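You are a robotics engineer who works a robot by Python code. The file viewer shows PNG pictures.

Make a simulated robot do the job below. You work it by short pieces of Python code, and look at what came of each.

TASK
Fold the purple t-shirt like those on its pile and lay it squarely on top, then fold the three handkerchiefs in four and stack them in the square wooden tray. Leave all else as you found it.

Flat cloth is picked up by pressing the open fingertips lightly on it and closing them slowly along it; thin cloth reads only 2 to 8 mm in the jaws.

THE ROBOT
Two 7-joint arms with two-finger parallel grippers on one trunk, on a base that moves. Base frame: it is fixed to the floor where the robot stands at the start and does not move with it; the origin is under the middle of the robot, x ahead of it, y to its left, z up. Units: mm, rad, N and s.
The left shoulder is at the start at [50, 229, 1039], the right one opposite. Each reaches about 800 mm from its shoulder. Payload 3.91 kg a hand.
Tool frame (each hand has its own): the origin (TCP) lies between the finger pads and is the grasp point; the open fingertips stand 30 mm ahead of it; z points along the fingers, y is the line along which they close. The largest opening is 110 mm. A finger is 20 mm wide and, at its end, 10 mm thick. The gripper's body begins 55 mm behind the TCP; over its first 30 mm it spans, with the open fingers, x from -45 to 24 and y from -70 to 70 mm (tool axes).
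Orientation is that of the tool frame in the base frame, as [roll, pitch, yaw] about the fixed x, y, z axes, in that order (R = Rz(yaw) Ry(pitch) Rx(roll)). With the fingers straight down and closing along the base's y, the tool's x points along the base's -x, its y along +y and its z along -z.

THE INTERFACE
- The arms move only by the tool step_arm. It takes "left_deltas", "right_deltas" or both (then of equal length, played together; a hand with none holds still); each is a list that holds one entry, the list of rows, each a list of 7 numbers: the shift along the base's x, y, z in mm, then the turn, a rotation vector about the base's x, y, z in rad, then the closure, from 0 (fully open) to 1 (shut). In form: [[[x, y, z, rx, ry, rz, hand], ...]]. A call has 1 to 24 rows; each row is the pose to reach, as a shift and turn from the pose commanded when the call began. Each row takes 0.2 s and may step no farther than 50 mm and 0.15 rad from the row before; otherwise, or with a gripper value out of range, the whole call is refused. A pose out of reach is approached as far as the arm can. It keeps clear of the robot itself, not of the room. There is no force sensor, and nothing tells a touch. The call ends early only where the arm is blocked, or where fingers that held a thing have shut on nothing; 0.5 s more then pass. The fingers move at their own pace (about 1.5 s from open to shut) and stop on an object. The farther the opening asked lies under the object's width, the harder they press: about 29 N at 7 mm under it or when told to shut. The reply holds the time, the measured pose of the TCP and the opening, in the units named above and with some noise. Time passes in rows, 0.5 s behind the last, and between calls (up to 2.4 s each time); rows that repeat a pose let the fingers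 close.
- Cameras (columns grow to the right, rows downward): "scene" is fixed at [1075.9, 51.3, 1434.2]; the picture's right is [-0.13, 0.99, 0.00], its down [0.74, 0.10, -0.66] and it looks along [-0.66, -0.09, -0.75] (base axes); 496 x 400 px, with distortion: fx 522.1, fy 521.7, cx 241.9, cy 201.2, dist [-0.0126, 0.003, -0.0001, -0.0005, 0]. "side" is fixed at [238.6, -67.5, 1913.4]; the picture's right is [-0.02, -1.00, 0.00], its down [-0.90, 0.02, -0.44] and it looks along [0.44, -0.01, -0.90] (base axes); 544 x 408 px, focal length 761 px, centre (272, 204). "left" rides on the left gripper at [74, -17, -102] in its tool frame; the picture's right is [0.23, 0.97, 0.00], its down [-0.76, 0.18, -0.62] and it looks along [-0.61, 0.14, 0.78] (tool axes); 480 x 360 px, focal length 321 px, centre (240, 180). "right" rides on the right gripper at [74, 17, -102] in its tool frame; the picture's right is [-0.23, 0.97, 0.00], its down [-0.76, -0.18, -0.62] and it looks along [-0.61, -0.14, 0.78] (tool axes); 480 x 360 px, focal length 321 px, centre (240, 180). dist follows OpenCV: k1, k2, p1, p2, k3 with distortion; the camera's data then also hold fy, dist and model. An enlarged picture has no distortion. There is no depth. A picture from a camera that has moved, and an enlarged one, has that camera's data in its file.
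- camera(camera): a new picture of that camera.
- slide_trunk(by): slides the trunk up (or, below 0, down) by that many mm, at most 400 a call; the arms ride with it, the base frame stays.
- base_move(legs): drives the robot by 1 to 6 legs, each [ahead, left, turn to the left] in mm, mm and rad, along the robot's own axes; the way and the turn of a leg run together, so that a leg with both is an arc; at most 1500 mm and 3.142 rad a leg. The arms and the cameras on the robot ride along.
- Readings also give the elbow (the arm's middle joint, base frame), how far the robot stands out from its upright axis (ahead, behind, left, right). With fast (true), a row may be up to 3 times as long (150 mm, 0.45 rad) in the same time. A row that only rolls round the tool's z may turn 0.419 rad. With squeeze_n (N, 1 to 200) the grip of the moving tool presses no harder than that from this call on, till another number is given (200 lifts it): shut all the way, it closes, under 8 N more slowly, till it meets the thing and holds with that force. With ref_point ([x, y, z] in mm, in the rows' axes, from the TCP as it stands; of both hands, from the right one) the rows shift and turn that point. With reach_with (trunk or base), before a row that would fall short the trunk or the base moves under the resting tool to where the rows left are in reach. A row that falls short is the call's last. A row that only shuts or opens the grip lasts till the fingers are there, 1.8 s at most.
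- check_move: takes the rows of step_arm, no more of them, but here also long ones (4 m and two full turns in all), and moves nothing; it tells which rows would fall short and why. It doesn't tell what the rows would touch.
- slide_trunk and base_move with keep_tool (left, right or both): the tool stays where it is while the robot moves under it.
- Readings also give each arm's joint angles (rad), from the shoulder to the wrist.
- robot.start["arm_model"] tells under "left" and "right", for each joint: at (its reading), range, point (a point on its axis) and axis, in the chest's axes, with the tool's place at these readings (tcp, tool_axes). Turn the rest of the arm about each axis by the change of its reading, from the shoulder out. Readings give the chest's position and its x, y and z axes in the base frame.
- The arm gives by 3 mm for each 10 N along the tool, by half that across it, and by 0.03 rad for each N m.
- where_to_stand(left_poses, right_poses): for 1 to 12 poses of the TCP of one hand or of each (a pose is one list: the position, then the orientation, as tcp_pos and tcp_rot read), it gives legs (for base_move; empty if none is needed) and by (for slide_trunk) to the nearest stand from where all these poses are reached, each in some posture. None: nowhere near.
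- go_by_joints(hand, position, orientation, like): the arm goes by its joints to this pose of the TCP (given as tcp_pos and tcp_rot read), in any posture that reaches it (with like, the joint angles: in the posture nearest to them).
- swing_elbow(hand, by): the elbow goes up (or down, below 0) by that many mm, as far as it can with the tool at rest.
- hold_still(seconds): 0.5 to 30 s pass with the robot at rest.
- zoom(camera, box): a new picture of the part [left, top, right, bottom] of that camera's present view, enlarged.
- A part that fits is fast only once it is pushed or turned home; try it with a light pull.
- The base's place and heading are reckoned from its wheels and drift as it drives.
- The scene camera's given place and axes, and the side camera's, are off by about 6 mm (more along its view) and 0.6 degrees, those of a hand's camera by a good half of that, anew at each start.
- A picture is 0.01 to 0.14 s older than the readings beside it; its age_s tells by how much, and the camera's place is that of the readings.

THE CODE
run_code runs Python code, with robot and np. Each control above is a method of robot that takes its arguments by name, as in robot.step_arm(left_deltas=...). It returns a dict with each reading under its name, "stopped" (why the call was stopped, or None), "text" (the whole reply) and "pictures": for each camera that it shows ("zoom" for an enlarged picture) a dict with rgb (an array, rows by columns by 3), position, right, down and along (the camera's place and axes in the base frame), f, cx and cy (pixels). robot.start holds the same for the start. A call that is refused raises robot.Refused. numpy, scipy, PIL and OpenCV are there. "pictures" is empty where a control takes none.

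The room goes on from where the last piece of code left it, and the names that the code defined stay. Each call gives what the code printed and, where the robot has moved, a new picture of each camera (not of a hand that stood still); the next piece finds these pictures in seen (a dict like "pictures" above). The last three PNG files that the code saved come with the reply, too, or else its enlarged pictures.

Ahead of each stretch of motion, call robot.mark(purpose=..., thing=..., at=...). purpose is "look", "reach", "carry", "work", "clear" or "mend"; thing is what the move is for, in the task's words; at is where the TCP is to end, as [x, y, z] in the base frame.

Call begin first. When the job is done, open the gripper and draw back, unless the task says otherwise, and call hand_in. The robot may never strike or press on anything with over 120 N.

Request:
begin()

```text
The code runs in /workdir/runs/start0.
time_s: 0.0
left_tcp_pos: [516.6, 123.1, 1007.7]
left_tcp_rot: [3.142, -0.002, 3.133]
left_width: 110.0
left_joint angles: [1.988, 0.436, -1.714, 1.33, 1.93, -1.698, 0.881]
left_elbow: [315.9, 342.0, 1152.9]
right_tcp_pos: [375.0, -179.9, 978.6]
right_tcp_rot: [-3.136, -0.007, 3.14]
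right_width: 110.0
right_joint angles: [1.988, 0.852, -1.616, 2.033, -1.197, 1.695, -1.943]
right_elbow: [251.0, -449.0, 1126.9]
trunk travel left (down, up): [-259.0, 244.0]
robot x, y, heading: [2.8, 0.5, 0.002]
stands out: [570.0, 300.0, 410.0, 510.0]
chest position: [-0.0, -0.1, 1038.6]
chest axes: [[1.0, 0.0, 0.0], [0.0, 1.0, 0.0], [0.0, 0.0, 1.0]]
at 0 s; pictures: scene, right, left, side
```

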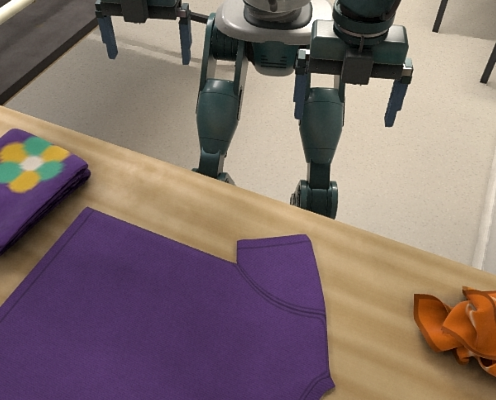

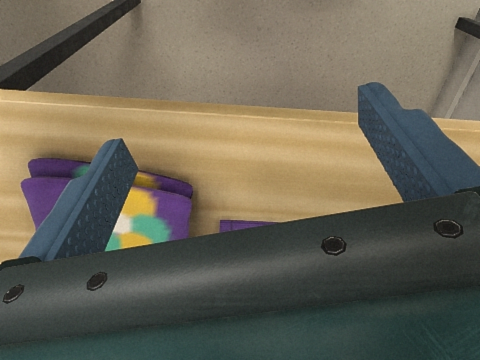

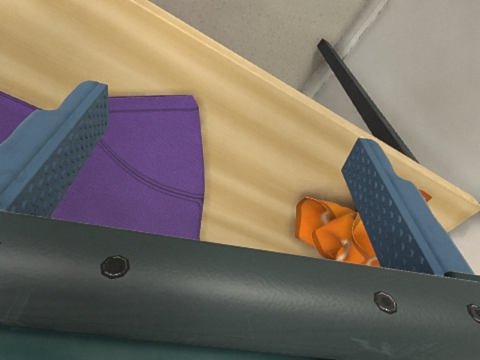

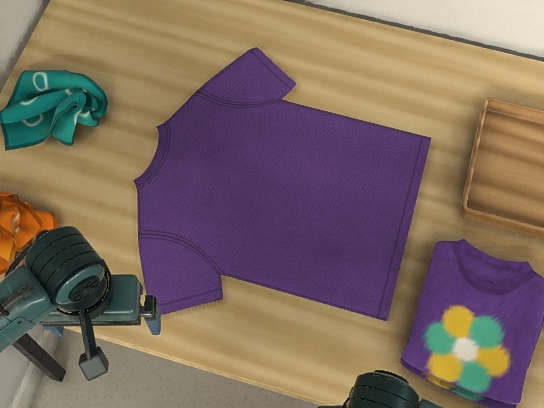

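```python
import json
for k,v in robot.start.items():
    if k=='pictures':
        for c,p in v.items():
            print(c,{kk:(vv if kk!='rgb' else vv.shape) for kk,vv in p.items()})
    else: print(k,v)
from PIL import Image
print([m for m in dir(robot) if not m.startswith('_')])
for c in ['side','scene']:
    im=Image.fromarray(robot.start['pictures'][c]['rgb'])
    im.resize((im.width*2,im.height*2),Image.LANCZOS).save(c+'2.png')
```

```text
stopped None
text time_s: 0.0
left_tcp_pos: [516.6, 123.1, 1007.7]
left_tcp_rot: [3.142, -0.002, 3.133]
left_width: 110.0
left_joint angles: [1.988, 0.436, -1.714, 1.33, 1.93, -1.698, 0.881]
left_elbow: [315.9, 342.0, 1152.9]
right_tcp_pos: [375.0, -179.9, 978.6]
right_tcp_rot: [-3.136, -0.007, 3.14]
right_width: 110.0
right_joint angles: [1.988, 0.852, -1.616, 2.033, -1.197, 1.695, -1.943]
right_elbow: [251.0, -449.0, 1126.9]
trunk travel left (down, up): [-259.0, 244.0]
robot x, y, heading: [2.8, 0.5, 0.002]
stands out: [570.0, 300.0, 410.0, 510.0]
chest position: [-0.0, -0.1, 1038.6]
chest axes: [[1.0, 0.0, 0.0], [0.0, 1.0, 0.0], [0.0, 0.0, 1.0]]
time_s 0.0
left_tcp_pos [516.6, 123.1, 1007.7]
left_tcp_rot [3.142, -0.002, 3.133]
left_width 110.0
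left_joint angles [1.988, 0.436, -1.714, 1.33, 1.93, -1.698, 0.881]
left_elbow [315.9, 342.0, 1152.9]
right_tcp_pos [375.0, -179.9, 978.6]
right_tcp_rot [-3.136, -0.007, 3.14]
right_width 110.0
right_joint angles [1.988, 0.852, -1.616, 2.033, -1.197, 1.695, -1.943]
right_elbow [251.0, -449.0, 1126.9]
trunk travel left (down, up) [-259.0, 244.0]
robot x, y, heading [2.8, 0.5, 0.002]
stands out [570.0, 300.0, 410.0, 510.0]
chest position [-0.0, -0.1, 1038.6]
chest axes [[1.0, 0.0, 0.0], [0.0, 1.0, 0.0], [0.0, 0.0, 1.0]]
scene {'position': array([1075.9,   51.3, 1434.2]), 'right': array([-0.1304,  0.9915,  0.    ]), 'down': array([ 0.7438,  0.0978, -0.6612]), 'along': array([-0.6555, -0.0862, -0.7502]), 'f': 522.1, 'cx': 241.9, 'cy': 201.2, 'fy': 521.7, 'dist': array([-0.0126,  0.003 , -0.0001, -0.0005,  0.    ]), 'model': 'radial', 'age_s': 0.037, 'rgb': (400, 496, 3)}
right {'position': array([ 302.6, -163. , 1081.2]), 'right': array([ 0.2297,  0.9733, -0.0058]), 'down': array([ 0.7663, -0.1771,  0.6176]), 'along': array([ 0.6   , -0.1463, -0.7864]), 'f': 321.0, 'cx': 240.0, 'cy': 180.0, 'age_s': 0.024, 'rgb': (360, 480, 3)}
left {'position': array([ 442.4,  106.7, 1110.1]), 'right': array([-2.167e-01,  9.762e-01,  3.000e-04]), 'down': array([0.7649, 0.1696, 0.6214]), 'along': array([ 0.6065,  0.1348, -0.7835]), 'f': 321.0, 'cx': 240.0, 'cy': 180.0, 'age_s': 0.041, 'rgb': (360, 480, 3)}
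side {'position': array([ 238.6,  -67.5, 1913.4]), 'right': array([-0.0185, -0.9998,  0.    ]), 'down': array([-0.8979,  0.0166, -0.4398]), 'along': array([ 0.4397, -0.0082, -0.8981]), 'f': 761.3, 'cx': 272.0, 'cy': 204.0, 'age_s': 0.032, 'rgb': (408, 544, 3)}
arm_model {'left': {'at': [1.98793, 0.43633, -1.71356, 1.33081, 1.93051, -1.69733, 0.88087], 'range': [[-1.15192, 2.96706], [-0.40143, 2.56563], [-2.56563, 2.56563], [0.03491, 2.51327], [-2.86234, 2.86234], [-2.00713, 2.00713], [-3.00197, 3.00197]], 'point': [[50.0, 164.6, 0.0], [50.0, 229.0, 0.0], [127.1, 268.3, 34.1], [315.7, 342.1, 114.6], [389.6, 280.5, 133.6], [517.0, 123.3, 159.2], [516.9, 123.2, 104.2]], 'axis': [[0.0, -1.0, 0.0], [-0.4051, 0.0, 0.9143], [-0.8286, -0.4226, -0.3671], [0.3459, 0.129, -0.9293], [-0.6245, 0.7709, -0.1255], [-0.7772, -0.6293, 0.0021], [0.0021, 0.0007, 1.0]], 'slides': [False, False, False, False, False, False, False], 'tcp': [516.6, 123.2, -30.8], 'tool_axes': [[-1.0, 0.0093, 0.0021], [0.0093, 1.0, -0.0007], [-0.0021, -0.0007, -1.0]]}, 'right': {'at': [1.98863, 0.85102, -1.61617, 2.03313, -1.19782, 1.69471, -1.94255], 'range': [[-1.15192, 2.96706], [-0.40143, 2.56563], [-2.56563, 2.56563], [0.03491, 2.51327], [-2.86234, 2.86234], [-2.00713, 2.00713], [-3.00197, 3.00197]], 'point': [[50.0, -164.6, 0.0], [50.0, -229.0, 0.0], [106.0, -298.9, 24.9], [250.9, -448.9, 88.2], [302.7, -367.8, 106.5], [376.6, -179.1, 130.2], [376.2, -179.4, 75.2]], 'axis': [[0.0, -1.0, 0.0], [0.4057, 0.0, -0.914], [0.6025, -0.752, 0.2674], [-0.3741, 0.0299, 0.9269], [0.3623, 0.9247, 0.1164], [-0.9313, 0.3642, 0.0054], [-0.0077, -0.0048, -1.0]], 'slides': [False, False, False, False, False, False, False], 'tcp': [375.2, -180.0, -59.8], 'tool_axes': [[-1.0, 0.0011, 0.0077], [0.0011, 1.0, -0.0048], [-0.0077,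 -0.0048, -1.0]]}}
['Refused', 'start']
at 0 s; pictures: side2.png, scene2.png
```

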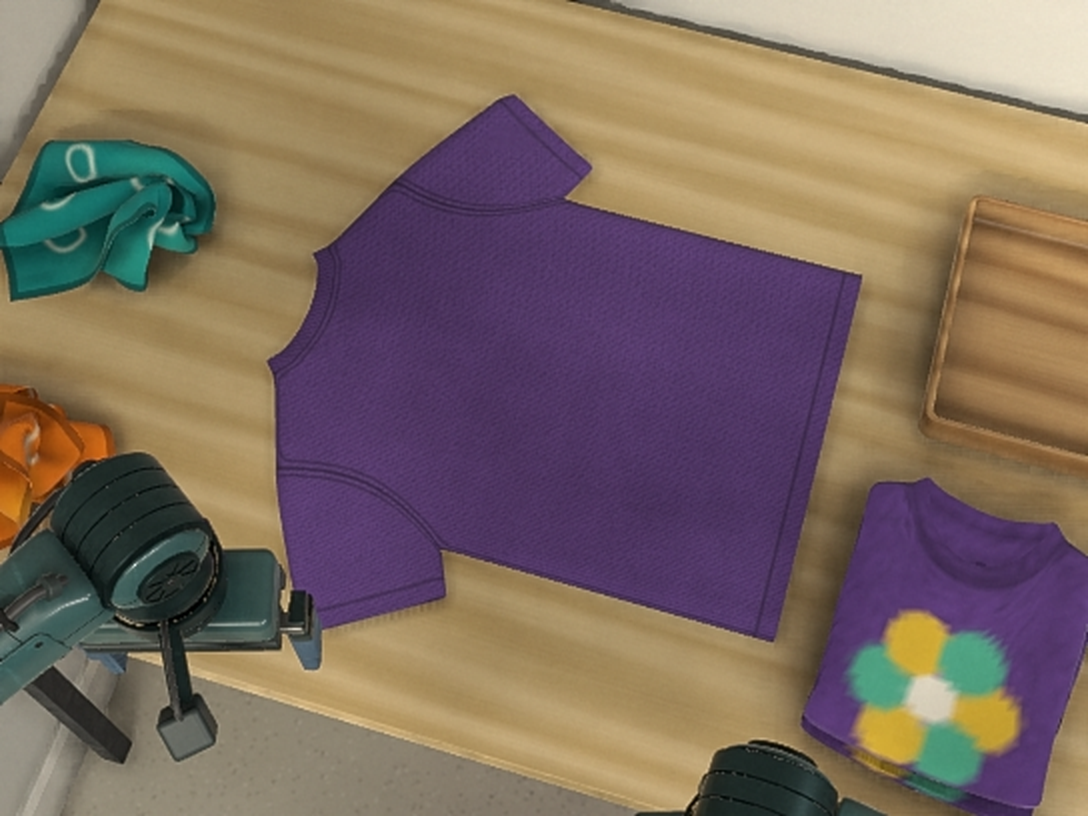

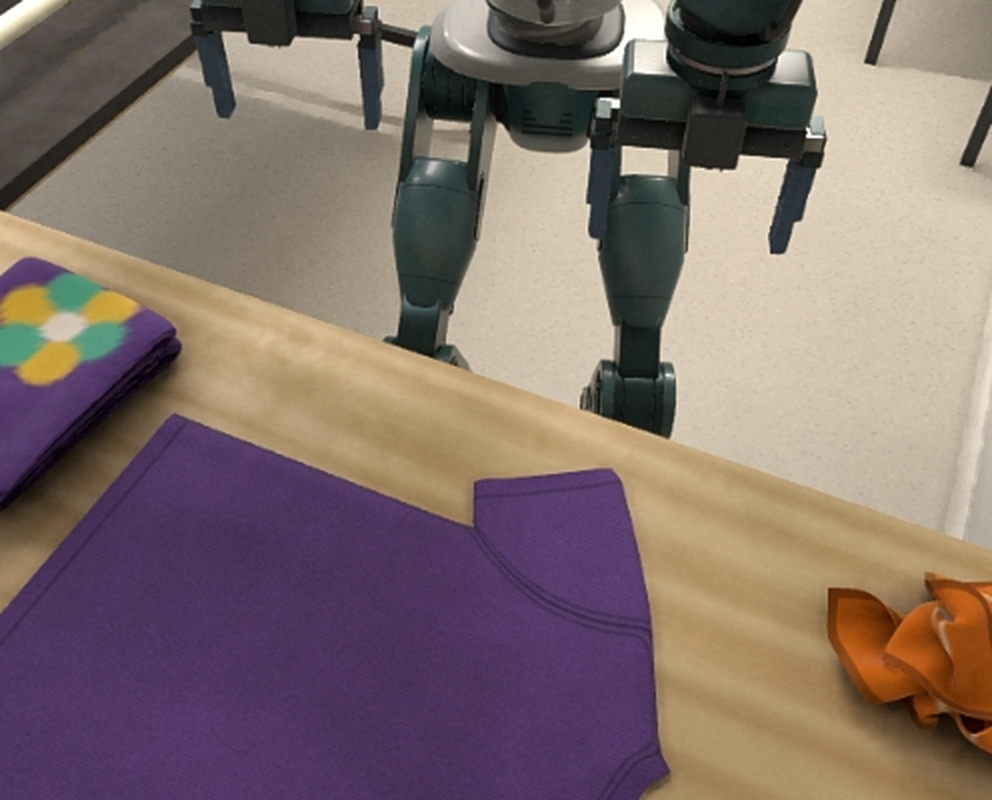

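```python
z1=robot.zoom(camera='side',box=[380,220,544,408])
z2=robot.zoom(camera='scene',box=[0,110,130,270])
z3=robot.zoom(camera='right',box=[10,130,210,280])
for z in (z1,z2,z3):
    p=z['pictures']['zoom']; print({k:(v if k!='rgb' else v.shape) for k,v in p.items()})
print(z1['text'])
```

```text
{'position': array([ 238.6,  -67.5, 1913.4]), 'right': array([-0.0185, -0.9998,  0.    ]), 'down': array([-0.8979,  0.0166, -0.4398]), 'along': array([ 0.4397, -0.0082, -0.8981]), 'f': 1652.3, 'cx': -46.3, 'cy': -34.7, 'age_s': 0.032, 'rgb': (408, 544, 3)}
{'position': array([1075.9,   51.3, 1434.2]), 'right': array([-0.1304,  0.9915,  0.    ]), 'down': array([ 0.7438,  0.0978, -0.6612]), 'along': array([-0.6555, -0.0862, -0.7502]), 'f': 1282.7, 'cx': 634.9, 'cy': 224.6, 'age_s': 0.037, 'rgb': (394, 496, 3)}
{'position': array([ 302.6, -163. , 1081.2]), 'right': array([ 0.2297,  0.9733, -0.0058]), 'down': array([ 0.7663, -0.1771,  0.6176]), 'along': array([ 0.6   , -0.1463, -0.7864]), 'f': 770.4, 'cx': 552.0, 'cy': 120.0, 'age_s': 0.024, 'rgb': (360, 480, 3)}
2.17 times; it has an f, cx and cy of its own
at 0 s; pictures: 002_zoom.png, 003_zoom.png, 004_zoom.png
```

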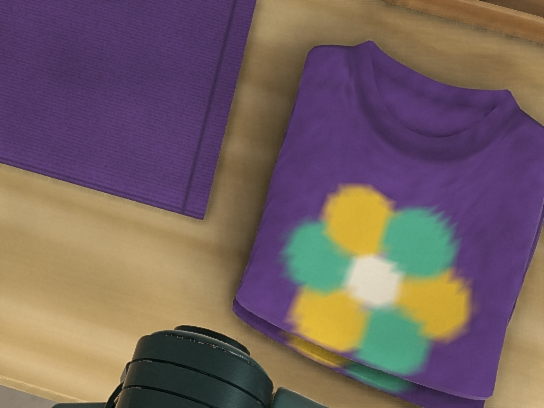

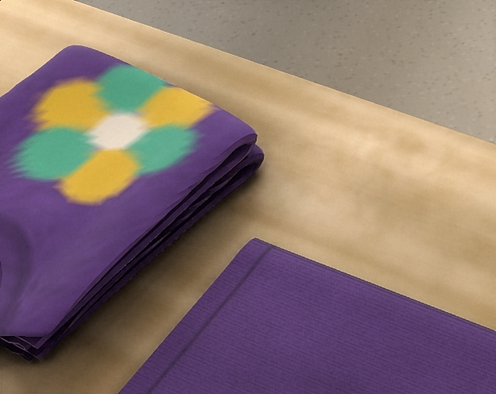

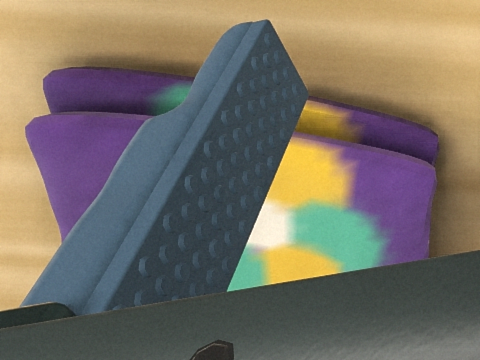

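```python
import cv2
from scipy.spatial.transform import Rotation as Rot
def ray(p,u,v):
    x=(u-p['cx'])/p['f']; y=(v-p['cy'])/p.get('fy',p['f'])
    if 'dist' in p and p['dist'] is not None:
        K=np.array([[p['f'],0,p['cx']],[0,p.get('fy',p['f']),p['cy']],[0,0,1.]])
        x,y=cv2.undistortPoints(np.array([[[u,v]]],float),K,np.array(p['dist'],float))[0,0]
    d=x*np.array(p['right'])+y*np.array(p['down'])+np.array(p['along'])
    return np.array(p['position'],float),d/np.linalg.norm(d)
def onz(p,u,v,z):
    o,d=ray(p,u,v); return o+d*(z-o[2])/d[2]
def tri(*rs):
    A=np.zeros((3,3));b=np.zeros(3)
    for o,d in rs:
        M=np.eye(3)-np.outer(d,d);A+=M;b+=M@o
    X=np.linalg.solve(A,b)
    return X,[round(float(np.linalg.norm(np.cross(X-o,d))),1) for o,d in rs]
def proj(p,X):
    X=np.atleast_2d(X)-np.array(p['position'])
    z=X@np.array(p['along']);x=X@np.array(p['right'])/z;y=X@np.array(p['down'])/z
    if 'dist' in p and p['dist'] is not None:
        k1,k2,p1,p2,k3=p['dist'];r2=x*x+y*y;s=1+k1*r2+k2*r2**2+k3*r2**3
        x,y=x*s+2*p1*x*y+p2*(r2+2*x*x),y*s+p1*(r2+2*y*y)+2*p2*x*y
    return np.stack([x*p['f']+p['cx'],y*p.get('fy',p['f'])+p['cy']],-1)
np.set_printoptions(precision=1,suppress=True,linewidth=150)
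P=robot.start['pictures']
pts={'hem_near':{'side':(387.5,320.5),'scene':(87.5,207),'right':(220,220)},
'armpit_near':{'side':(221,274),'scene':(236.5,263.5)},
'cuff_low':{'side':(223,299),'scene':(237.5,240)},
'cuff_up':{'scene':(307,234),'left':(193,95)},
'collar_near':{'side':(134,180),'scene':(335,387)},
'sh_seam':{'side':(139,233),'scene':(326,315),'left':(204,198)},
'orange':{'scene':(414.5,294),'left':(306,196)}}
for k,v in pts.items():
    print(k,tri(*[ray(P[c],*uv) for c,uv in v.items()]))
robot.zoom(camera='scene',box=[0,150,100,260])
robot.zoom(camera='side',box=[0,50,140,170])
robot.zoom(camera='scene',box=[396,270,496,390])
```

```text
hem_near (array([ 575.9, -253.7,  806.6]), [8.4, 7.7, 6.9])
armpit_near (array([656.8,  -4.4, 821.1]), [7.1, 7.1])
cuff_low (array([616.2,  -8.2, 822.4]), [7.4, 7.4])
cuff_up (array([581.3,  87.8, 807.4]), [2.0, 2.0])
collar_near (array([819.2, 137.1, 824.1]), [7.8, 7.8])
sh_seam (array([720.6, 123.6, 812.7]), [12.8, 6.5, 8.4])
orange (array([674.1, 237.5, 819.1]), [2.0, 2.0])
at 0 s; pictures: 005_zoom.png, 006_zoom.png, 007_zoom.png
```

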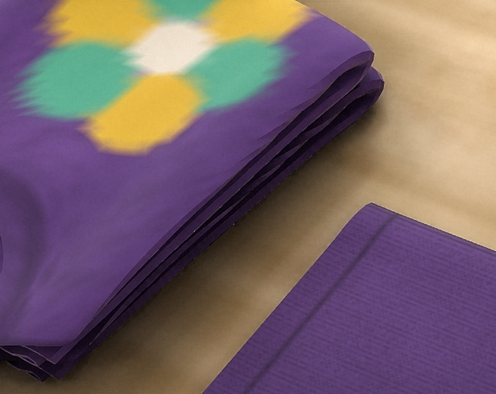

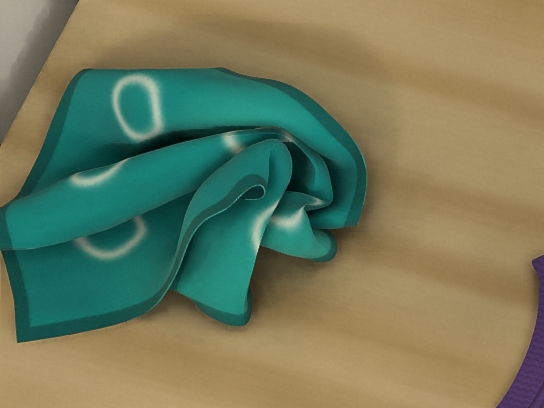

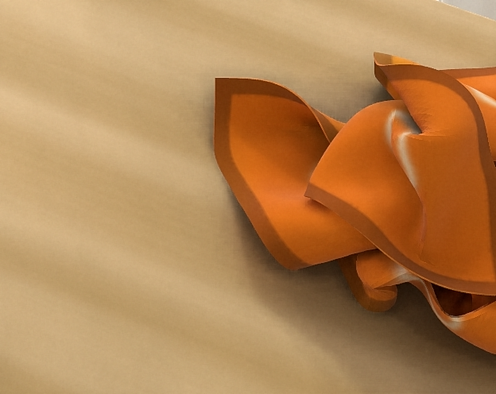

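```python
from PIL import ImageDraw
def ortho(p,z,x0,x1,y0,y1,s=1.0,grid=50,name=None):
    # picture: up=+x, left=+y
    H=int((x1-x0)*s);W=int((y1-y0)*s)
    xs=x1-(np.arange(H)+.5)/s; ys=y1-(np.arange(W)+.5)/s
    X,Y=np.meshgrid(xs,ys,indexing='ij')
    Q=np.stack([X,Y,np.full_like(X,z)],-1).reshape(-1,3)
    uv=proj(p,Q).reshape(H,W,2).astype(np.float32)
    beh=((Q-np.array(p['position']))@np.array(p['along'])<=0).reshape(H,W)
    uv[beh]=-10
    im=cv2.remap(np.ascontiguousarray(p['rgb']),uv[...,0]-0.5,uv[...,1]-0.5,cv2.INTER_CUBIC)
    I=Image.fromarray(im)
    if grid:
        d=ImageDraw.Draw(I,'RGBA')
        for x in range(int(np.ceil(x0/grid))*grid,int(x1),grid):
            d.line([(0,(x1-x)*s),(W,(x1-x)*s)],fill=(255,255,255,60));d.text((2,(x1-x)*s-10),str(x),fill=(255,255,0,255))
        for y in range(int(np.ceil(y0/grid))*grid,int(y1),grid):
            d.line([((y1-y)*s,0),((y1-y)*s,H)],fill=(255,255,255,60));d.text(((y1-y)*s+2,2),str(y),fill=(255,255,0,255))
    if name:I.save(name)
    return I
ortho(P['side'],810,380,1250,-650,550,0.9,name='o_side.png')
ortho(P['scene'],810,380,1250,-650,550,0.9,name='o_scene.png')
z=robot.zoom(camera='side',box=[0,170,110,290]);Image.fromarray(z['pictures']['zoom']['rgb']).save('z.png')
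```

```text
at 0 s; pictures: o_side.png, o_scene.png, z.png
```

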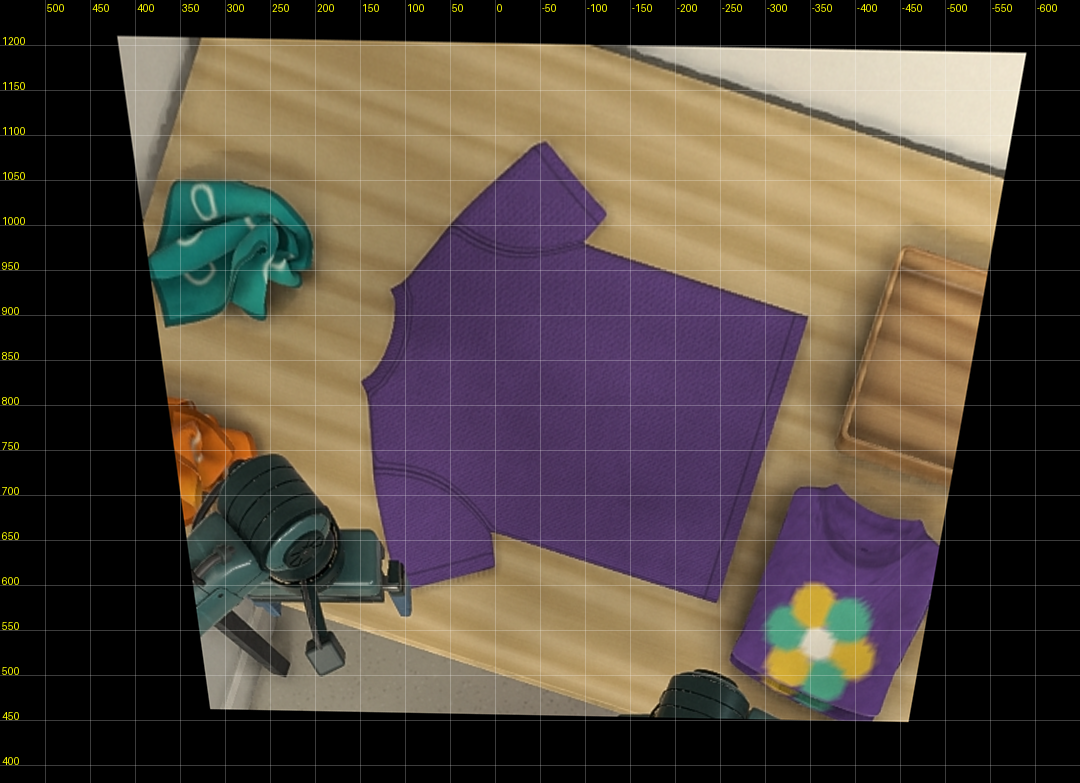

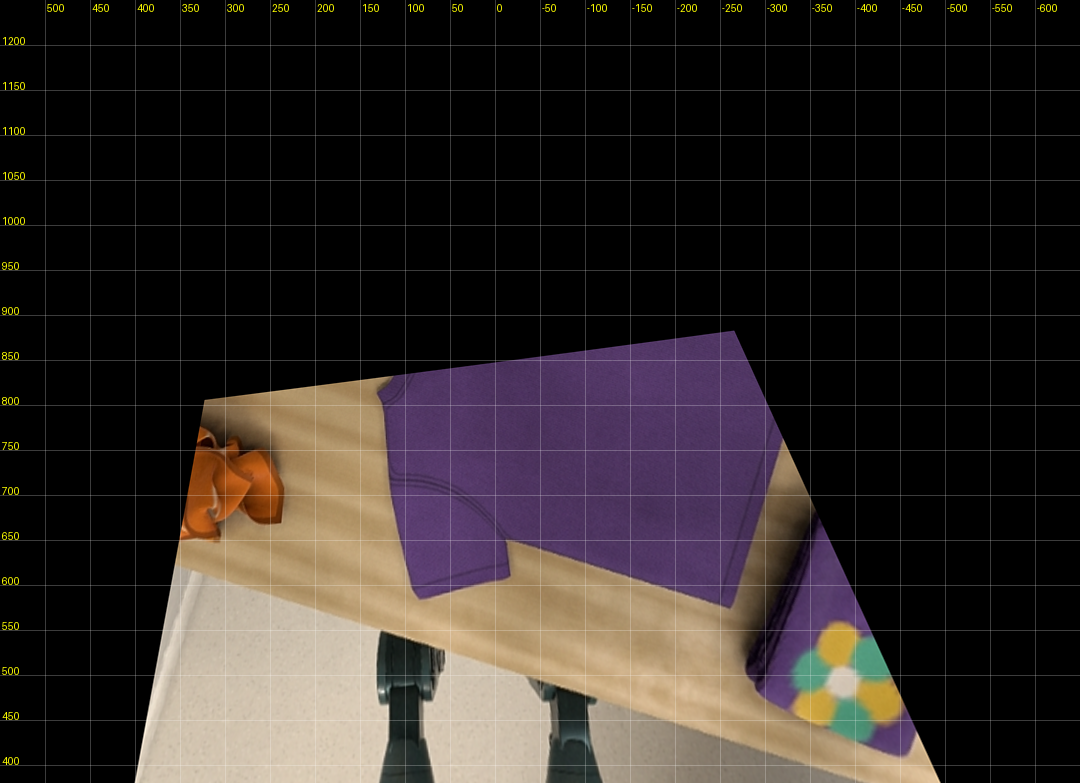

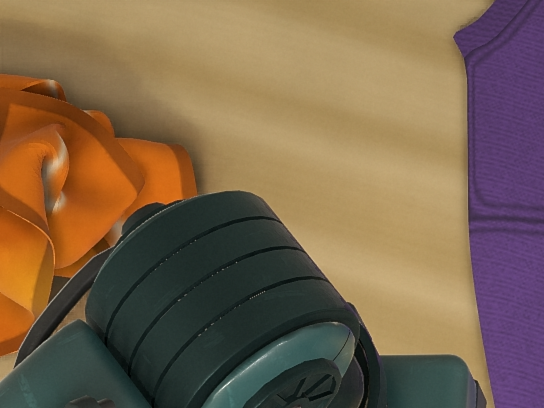

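```python
def zoomat(cam,u,v,k=6):
    W,H={'side':(544,408),'scene':(496,400),'left':(480,360),'right':(480,360)}[cam]
    w,h=W/k,H/k
    l=min(max(u-w/2,0),W-w);t=min(max(v-h/2,0),H-h)
    return robot.zoom(camera=cam,box=[int(l),int(t),int(l+w),int(t+h)])['pictures']['zoom']
def crop_mont(items,name,sz=200,cols=5):
    # items: (label, pic, (u,v))
    rows=(len(items)+cols-1)//cols
    M=Image.new('RGB',(cols*sz,rows*sz));org=[]
    for i,(lab,p,uv) in enumerate(items):
        u0,v0=int(uv[0]-sz/2),int(uv[1]-sz/2)
        c=Image.fromarray(p['rgb']).crop((u0,v0,u0+sz,v0+sz))
        d=ImageDraw.Draw(c);d.text((2,2),f'{i} {lab}',fill=(255,255,0))
        d.line([(sz/2-4,sz/2),(sz/2+4,sz/2)],fill=(255,0,0));d.line([(sz/2,sz/2-4),(sz/2,sz/2+4)],fill=(255,0,0))
        M.paste(c,((i%cols)*sz,(i//cols)*sz));org.append((u0-(i%cols)*sz,v0-(i//cols)*sz))
    M.save(name);return org
pts2=[('hem_near','side',(387.5,320.5)),('hem_near','scene',(87.5,207)),('hem_near','right',(220,220)),
('armpit','side',(221,274)),('armpit','scene',(236.5,263.5)),
('cuff_low','side',(223,299)),('cuff_low','scene',(237.5,240)),
('cuff_up','scene',(307,234)),('cuff_up','left',(193,95)),
('collar','side',(134,180)),('collar','scene',(335,387)),
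('seam','side',(139,233)),('seam','scene',(326,315)),('seam','left',(204,198)),
('or','scene',(414.5,294)),('or','left',(306,196)),
('fl','side',(464,349)),('fl','scene',(32,163)),('fl','right',(122,222))]
items=[]
for n,c,uv in pts2:
    z=zoomat(c,*uv); o,d=ray(P[c],*uv); q=proj(z,o+d*500)[0]
    items.append((n+' '+c,z,q))
org=crop_mont(items,'m1.png')
# fingertips
def Rm(rot): return Rot.from_euler('xyz',rot).as_matrix()
it2=[]
for h in ('left','right'):
    T=np.array(robot.start[h+'_tcp_pos']);R=Rm(robot.start[h+'_tcp_rot'])
    for s in (1,-1):
        X=T+R@np.array([0,s*60,30])
        for c in ('scene','side',h):
            uv=proj(P[c],X)[0]
            if 0<uv[0]<P[c]['rgb'].shape[1] and 0<uv[1]<P[c]['rgb'].shape[0]:
                z=zoomat(c,*uv,k=5);it2.append((f'{h}{s} {c}',z,proj(z,X)[0]))
org2=crop_mont(it2,'m2.png',sz=240,cols=4)
```

```text
at 0 s; pictures: m1.png, m2.png
```

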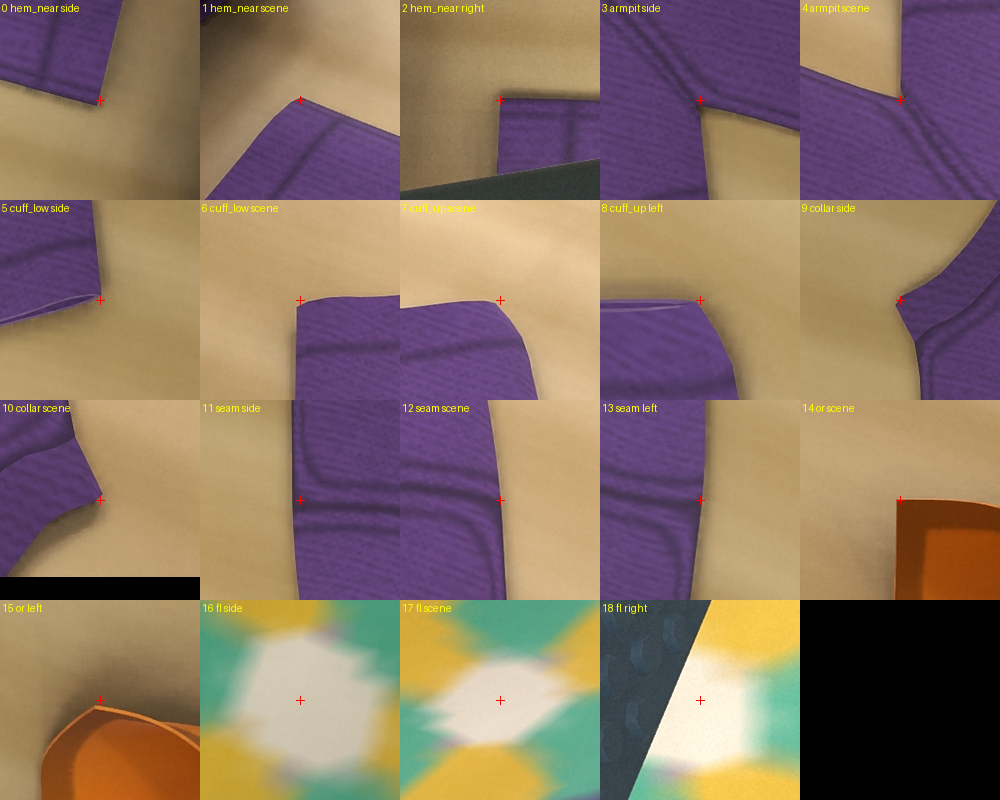

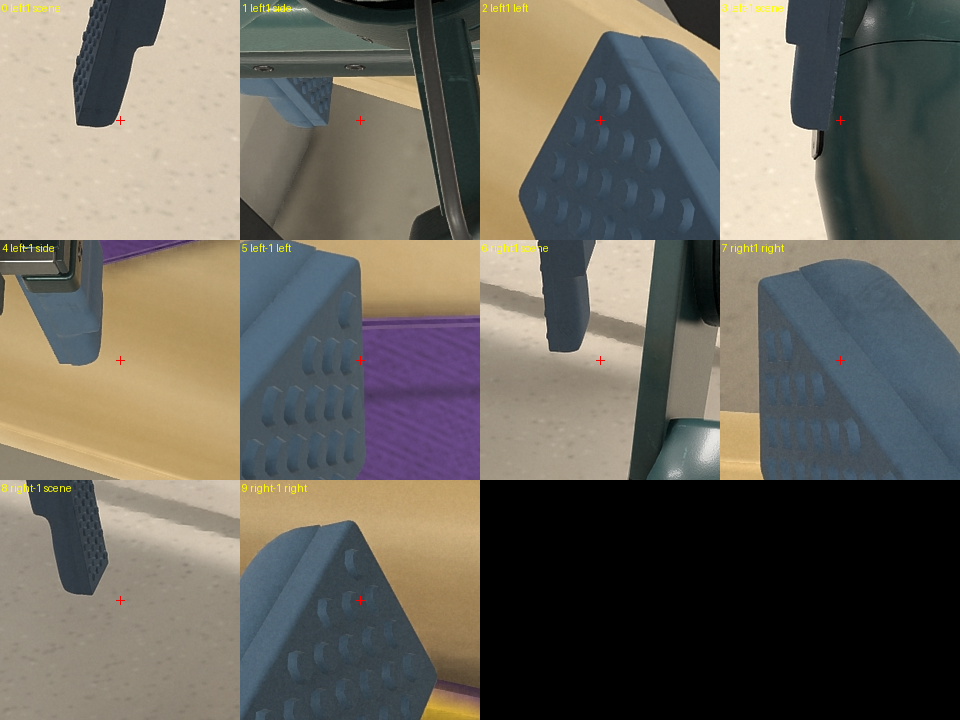

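```python
from scipy.optimize import least_squares
ob=[(0,'hem',(98,106)),(1,'hem',(299,97)),(2,'hem',(500,97)),(3,'arm',(700,106)),(4,'arm',(901,100)),(5,'cl',(101,295)),(6,'cl',(297,306)),(7,'cu',(495,301)),(8,'cu',(700,301)),(9,'col',(896,306)),(10,'col',(102,494)),(11,'seam',(293,508)),(12,'seam',(500,497)),(13,'seam',(701,503)),(14,'or',(897,500)),(15,'or',(95,707)),(16,'fA',(289,775)),(16,'fB',(330,632)),(17,'fB',(452,745)),(17,'fA',(556,660)),(18,'fB',(673,773))]
OBS=[(pts2[i][1],items[i][1],n,np.array(uv)+np.array(org[i])) for i,n,uv in ob]
fo=[(0,'left','scene',(-10,55,30),(77,125)),(0,'left','scene',(10,55,30),(74,92)),(1,'left','side',(10,55,30),(326,126)),(4,'left','side',(10,-55,30),(58,364)),(3,'left','scene',(-10,-55,30),(829,130)),(6,'right','scene',(-10,55,30),(549,352)),(8,'right','scene',(-10,-55,30),(92,596)),(8,'right','scene',(10,-55,30),(108,564)),
(2,'left','left',(10,55,30),(606,29)),(2,'left','left',(-10,55,30),(517,192)),(5,'left','left',(10,-55,30),(361,259)),(7,'right','right',(10,55,30),(758,278)),(9,'right','right',(10,-55,30),(355,518)),(9,'right','right',(-10,-55,30),(438,677))]
FOBS=[(h,c,it2[i][1],np.array(robot.start[h+'_tcp_pos'])+Rm(robot.start[h+'_tcp_rot'])@np.array(X,float),np.array(uv)+np.array(org2[i])) for i,h,c,X,uv in fo]
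def corr(p,c):
    # c: shift (mm) and turn (deg) in the camera's own axes
    A=np.stack([p['right'],p['down'],p['along']],1).astype(float)
    q=dict(p);q['position']=np.array(p['position'])+A@c[:3]
    B=A@Rot.from_rotvec(np.radians(c[3:])).as_matrix()
    q['right'],q['down'],q['along']=B.T;return q
names=['hem','arm','cl','cu','col','seam','or','fA','fB'];cams=['scene','side','left','right']
X0=np.array([tri(*[ray(p,*uv) for c,p,n,uv in OBS if n==m])[0] for m in names])
def res(x):
    C={c:x[6*i:6*i+6] for i,c in enumerate(cams)};off={'left':x[24:27],'right':x[27:30]};zt=x[30];X=x[31:].reshape(-1,3)
    r=[]
    for c,p,n,uv in OBS:
        q=corr(p,C[c])
        if c in off:q['position']=q['position']+off[c]
        Y=X[names.index(n)];dist=np.linalg.norm(Y-q['position'])
        r+=list((proj(q,Y)[0]-uv)*dist/p['f']/1.0)
    for h,c,p,Y,uv in FOBS:
        q=corr(p,C[c])
        if c in off:q['position']=q['position']+off[c]
        Y=Y+off[h];dist=np.linalg.norm(Y-q['position'])
        r+=list((proj(q,Y)[0]-uv)*dist/p['f']/(0.7 if c in off else 1.2))
    for c in cams:
        r+=list(C[c]/(np.array([4,4,7,.4,.4,.4]) if c in('scene','side') else np.array([2,2,3,.25,.25,.25])))
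    r+=list(off['left']/2.2)+list(off['right']/2.2)
    r+=list((X[:6,2]-zt-3)/1.5)
    return np.array(r)
sol=least_squares(res,np.r_[np.zeros(30),810,X0.ravel()])
x=sol.x;cov=np.linalg.inv(sol.jac.T@sol.jac)
np.set_printoptions(precision=2)
CAL={c:x[6*i:6*i+6] for i,c in enumerate(cams)};print(CAL,x[24:30],'zt',x[30],np.sqrt(cov[30,30]))
print(dict(zip(names,x[31:].reshape(-1,3))));print(sol.fun)
```

```text
{'scene': array([ 2.54,  1.6 , -0.08, -0.21,  0.42,  0.18]), 'side': array([ 2.7 ,  2.29, 12.46, -0.48,  0.27, -0.1 ]), 'left': array([ 1.43, -1.1 ,  5.9 , -0.13,  0.12,  0.04]), 'right': array([ 1.33, -0.73, -1.59, -0.02, -0.  ,  0.08])} [ 0.53  1.24 -0.76 -0.7  -1.23  2.48] zt 800.3046640075297 2.154422485805142
{'hem': array([ 571.17, -253.99,  802.68]), 'arm': array([649.29,  -5.04, 802.67]), 'cl': array([610.82,  -9.23, 804.37]), 'cu': array([583.91,  93.49, 803.67]), 'col': array([813.81, 138.79, 802.6 ]), 'seam': array([717.66, 125.38, 803.83]), 'or': array([677.98, 242.66, 815.89]), 'fA': array([ 500.97, -348.86,  834.84]), 'fB': array([ 536.1 , -364.01,  834.51])}
[ 0.32  0.    0.56 -0.05 -0.17  0.43 -0.24 -0.25 -0.21 -0.32  0.2   0.43  0.14  0.54  0.39  0.24 -0.36 -0.23 -0.29 -0.37 -0.23 -0.3   0.17  0.76
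 -0.24  0.39  0.28  0.53 -0.33  0.07  0.34  0.11 -0.68  0.32  0.08 -0.37  0.13 -0.12 -0.69 -0.05 -0.08 -0.25  0.2   1.03  0.09 -2.47  0.77 -0.56
 -0.02  0.12  0.57  0.72 -0.68  0.58  0.16  0.31  0.46 -0.45 -0.35 -0.51 -0.64  0.57  0.99 -0.46  0.2   0.03 -0.27 -0.46  0.45  0.21  0.63  0.4
 -0.01 -0.54  1.04  0.46  0.67  0.57  1.78 -1.21  0.66 -0.26  0.72 -0.55  1.97 -0.5   0.48  0.16  0.67 -0.36 -0.53 -0.08 -0.01  0.32  0.24  0.56
 -0.35 -0.32 -0.56  1.13 -0.41 -0.43  0.71  0.25 -0.47  0.35]
at 0 s; pictures: none, as the robot has not moved
```

```python
np.set_printoptions(precision=1)
ZT=800.
def cp(p,c): return corr(p,CAL[c])
S=cp(P['side'],'side');Sc=cp(P['scene'],'scene')
e1=onz(Sc,0,105.5,ZT);e2=onz(Sc,495,273.5,ZT);print(e1,e2,np.degrees(np.arctan2(*(e2-e1)[[1,0]]))-90)
f1=onz(S,290,1,ZT);f2=onz(S,543,57,ZT);print(f1,f2,np.degrees(np.arctan2(*(f1-f2)[[1,0]]))-90)
TH=np.arctan2(*(e2-e1)[[1,0]])-np.pi/2
RT=Rot.from_euler('z',TH).as_matrix()   # table -> base
def t2b(q): return np.asarray(q,float)@RT.T
def b2t(q): return np.asarray(q,float)@RT
def tcam(p,c=None):
    q=cp(p,c) if c else dict(p)
    for k in('position','right','down','along'): q[k]=b2t(q[k])
    return q
print(TH,b2t(e1),b2t(e2),b2t(f1),b2t(f2))
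St=tcam(P['side'],'side')
for n,uv in dict(hem_near=(387.3,321.3),hem_far=(431,137.5),arm_near=(221,275),arm_far=(283,99),cl_far=(296,84),cu_far=(256,47),cl_near=(223,298),col_near=(133.5,181),col_far=(157,127),seam_far=(198,91),seam_near=(138,234)).items(): print(n,onz(St,*uv,803))
print(b2t(x[31:].reshape(-1,3)))
ortho(St,803,420,1200,-400,720,1.0,name='o1.png')
ortho(St,835,420,1100,-400,0,1.5,name='o2.png')
```

```text
[ 343.1 -502.9  800. ] [618.6 367.7 800. ] -17.559838340344484
[1182.9 -126.7  800. ] [1050.2 -571.2  800. ] -16.61673540437191
-0.30647699515694793 [ 478.8 -376.   800. ] [478.8 537.2 800. ] [1166.   236.1  800. ] [1173.6 -227.7  800. ]
hem_near [621.3 -69.7 803. ]
hem_far [952.3 -69.7 803. ]
arm_near [620.3 190.6 803. ]
arm_far [954.8 188.5 803. ]
cl_far [990.8 175.5 803. ]
cu_far [1046.3  264.8  803. ]
cl_near [586.1 176.3 803. ]
col_near [733.6 376.9 803. ]
col_far [840.4 375.8 803. ]
seam_far [928.5 333.2 803. ]
seam_near [648.  336.6 803. ]
[[ 621.2  -69.8  802.7]
 [ 620.6  191.1  802.7]
 [ 585.1  175.5  804.4]
 [ 528.5  265.3  803.7]
 [ 734.   377.9  802.6]
 [ 646.4  336.1  803.8]
 [ 573.2  435.9  815.9]
 [ 582.9 -181.5  834.8]
 [ 620.9 -185.3  834.5]]
at 0 s; pictures: o1.png, o2.png
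```

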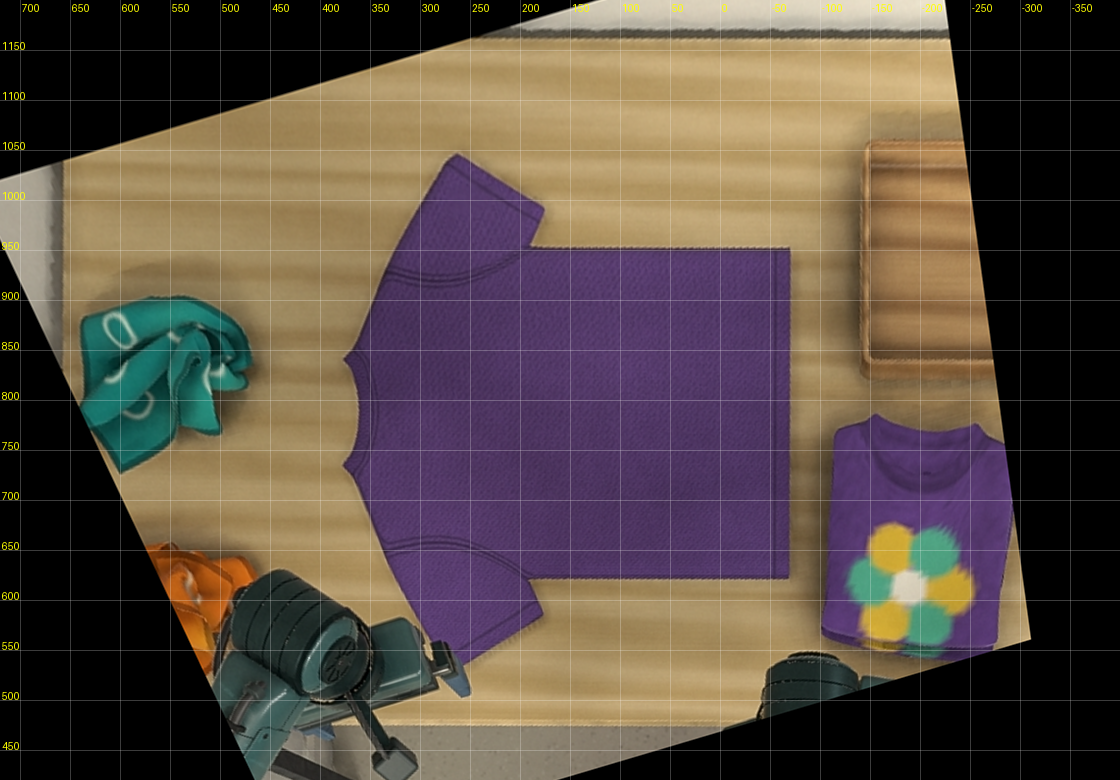

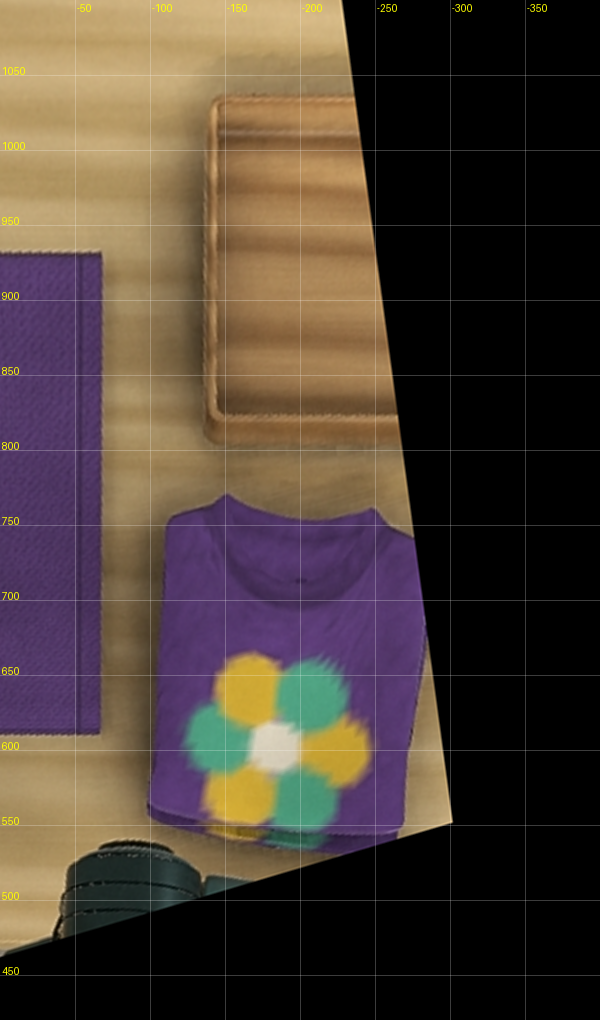

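```python
z=robot.zoom(camera='scene',box=[130,0,430,240]);Image.fromarray(z['pictures']['zoom']['rgb']).resize((992,794),Image.LANCZOS).save('z.png')
for uv in [(250,75),(275,75),(320,220),(320,185),(210,175),(220,100),(320,105),(250,40)]:
    o,d=ray(Sc,*uv)
    print(uv,[ (o+d*(xx-o[0])/d[0]).round() for xx in (0,100,200)])
AM=robot.start['arm_model']
def fk(h,q,full=False):
    m=AM[h];T=np.eye(4);ptsj=[]
    for i in range(7):
        a=np.array(m['axis'][i]);a/=np.linalg.norm(a);p=np.array(m['point'][i])
        ptsj.append((T[:3,:3]@p+T[:3,3],T[:3,:3]@a))
        R=Rot.from_rotvec(a*(q[i]-m['at'][i])).as_matrix()
        M=np.eye(4);M[:3,:3]=R;M[:3,3]=p-R@p;T=T@M
    pos=T[:3,:3]@np.array(m['tcp'])+T[:3,3];R=T[:3,:3]@np.array(m['tool_axes']).T
    return (pos,R,ptsj) if full else (pos,R)
def Rt(yaw=0,pitch=0,roll=0):
    # tool orientation in the table frame: fingers down, closing along v, camera on the robot's side; pitch>0 points the fingers ahead; roll>0 points them left
    return Rot.from_euler('z',yaw,degrees=True).as_matrix()@Rot.from_euler('y',-pitch,degrees=True).as_matrix()@Rot.from_euler('x',roll,degrees=True).as_matrix()@np.diag([-1.,1,-1])
def pose(pt,R): return list(t2b(pt))+list(Rot.from_matrix(RT@R).as_euler('xyz'))
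for pit in (0,20,35):
  for yw in (0,90):
    R=Rt(0,pit)@Rot.from_euler('z',yw,degrees=True).as_matrix()
    r=robot.where_to_stand(left_poses=[pose([1015,255,830],R)],right_poses=[pose([940,-50,830],R)])
    print(pit,yw,r['text'])
```

```text
(250, 75) [array([  0., -57., 669.]), array([100., -47., 740.]), array([200., -36., 811.])]
(275, 75) [array([  0.,   5., 675.]), array([100.,   9., 745.]), array([200.,  14., 816.])]
(320, 220) [array([  0., 176., 138.]), array([100., 165., 258.]), array([200., 154., 379.])]
(320, 185) [array([  0., 158., 300.]), array([100., 148., 405.]), array([200., 138., 510.])]
(210, 175) [array([   0., -173.,  299.]), array([ 100., -152.,  405.]), array([ 200., -131.,  510.])]
(220, 100) [array([   0., -134.,  585.]), array([ 100., -117.,  664.]), array([200., -99., 742.])]
(320, 105) [array([  0., 124., 595.]), array([100., 117., 673.]), array([200., 111., 750.])]
(250, 40) [array([  0., -58., 766.]), array([100., -48., 828.]), array([200., -38., 890.])]
0 0 legs: None
by: None
0 90 legs: None
by: None
20 0 legs: None
by: None
20 90 legs: None
by: None
35 0 legs: [[300.0, -150.0, 0.0], [0.0, 0.0, -0.262]]
by: 0.0
35 90 legs: [[300.0, -150.0, 0.0], [0.0, 0.0, -0.262]]
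by: 0.0
at 0 s; pictures: scene, side, z.png
```

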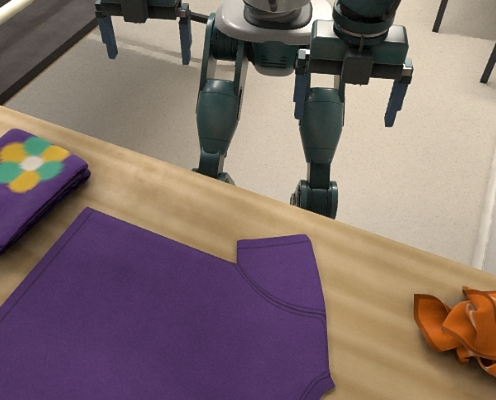

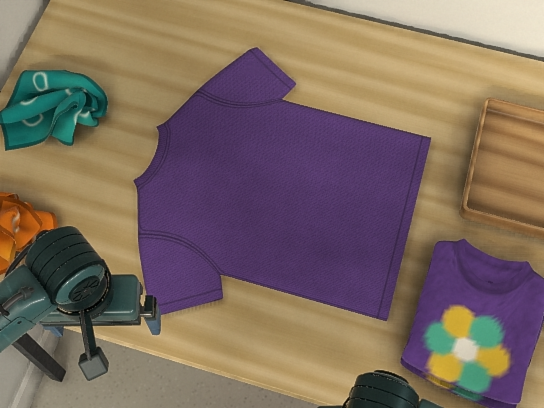

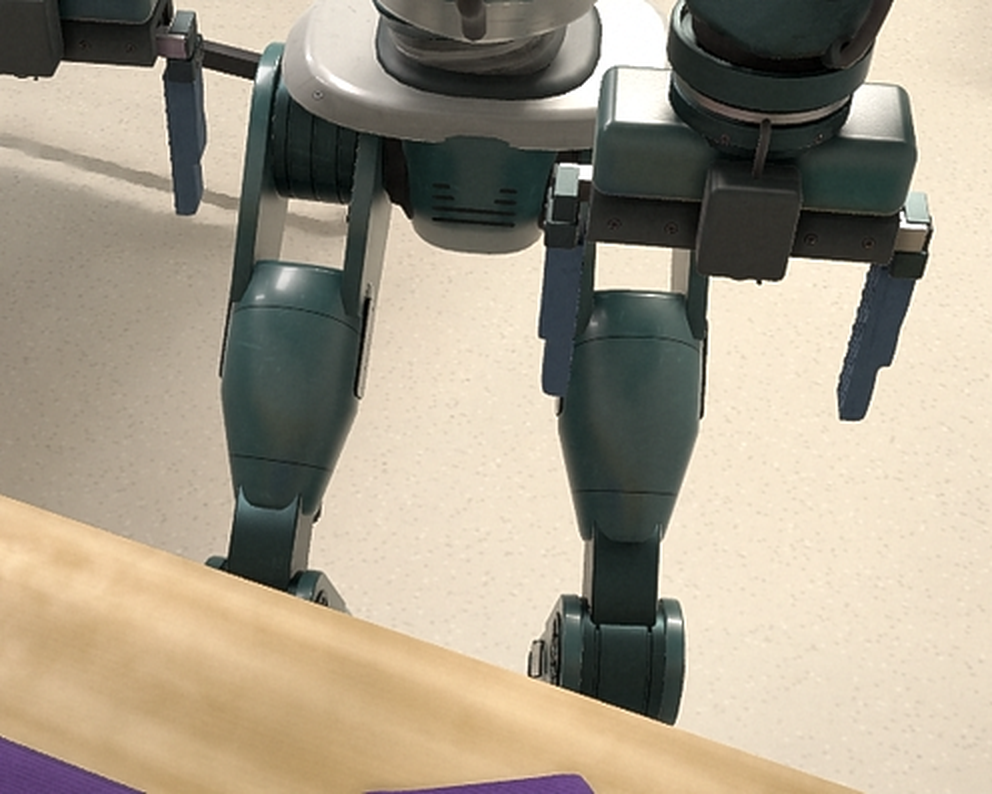

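```python
def stand_of(legs,x0=(2.8,.5,.002)):
    x,y,h=x0
    for a,l,t in legs:
        if abs(t)>1e-6 and (a or l): print('arc')
        x+=a*np.cos(h)-l*np.sin(h);y+=a*np.sin(h)+l*np.cos(h);h+=t
    return b2t([x,y,0])[:2].round(),round(np.degrees(h-TH),1)
for pit in (0,25):
  for u in (900,930,960,990,1010,1030):
    R=Rt(0,pit)
    r=robot.where_to_stand(left_poses=[pose([u,300,830],R)],right_poses=[pose([u,-100,830],R)])
    print(pit,u,r['legs'],r['by'],stand_of(r['legs']) if r['legs'] is not None else None)
def ik(h,pos,R,q0,chest):
    m=AM[h];lo,hi=np.array(m['range']).T
    def f(q):
        p,Rr=fk(h,q);return np.r_[(p+chest-pos),200*Rot.from_matrix(Rr@R.T).as_rotvec(),0.3*(q-q0)]
    s=least_squares(f,np.clip(q0,lo+.021,hi-.021),bounds=(lo+.02,hi-.02))
    return s.x,np.linalg.norm(s.fun[:6])
q,e=ik('left',np.array([1015,255,830.]),Rt(0,30),np.array(AM['left']['at']),np.array([340,100,1038.]));print(q.round(2),e)
q,e=ik('right',np.array([940,-50,830.]),Rt(0,15),np.array(AM['right']['at']),np.array([340,100,1038.]));print(q.round(2),e)
```

```text
0 900 [[375.0, 75.0, 0.0], [0.0, 0.0, -0.262]] 0.0 (array([337., 187.]), np.float64(2.7))
0 930 [[375.0, 75.0, 0.0], [0.0, 0.0, -0.262]] 0.0 (array([337., 187.]), np.float64(2.7))
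0 960 None None None
0 990 None None None
0 1010 None None None
0 1030 None None None
25 900 [[300.0, -75.0, 0.0], [0.0, 0.0, -0.262]] 0.0 (array([311.,  21.]), np.float64(2.7))
25 930 [[375.0, 75.0, 0.0], [0.0, 0.0, -0.262]] 0.0 (array([337., 187.]), np.float64(2.7))
25 960 [[375.0, 75.0, 0.0], [0.0, 0.0, -0.262]] 0.0 (array([337., 187.]), np.float64(2.7))
25 990 [[375.0, 75.0, 0.0], [0.0, 0.0, -0.262]] 0.0 (array([337., 187.]), np.float64(2.7))
25 1010 [[375.0, 75.0, 0.0], [0.0, 0.0, -0.262]] 0.0 (array([337., 187.]), np.float64(2.7))
25 1030 None None None
[ 1.7  0.4 -1.9  1.1  1.4 -1.   0.9] 0.0005444309811800303
[ 1.7  0.5 -1.8  1.3 -1.6  1.2 -2.3] 0.0006237107894438865
at 0 s; pictures: scene, side
```

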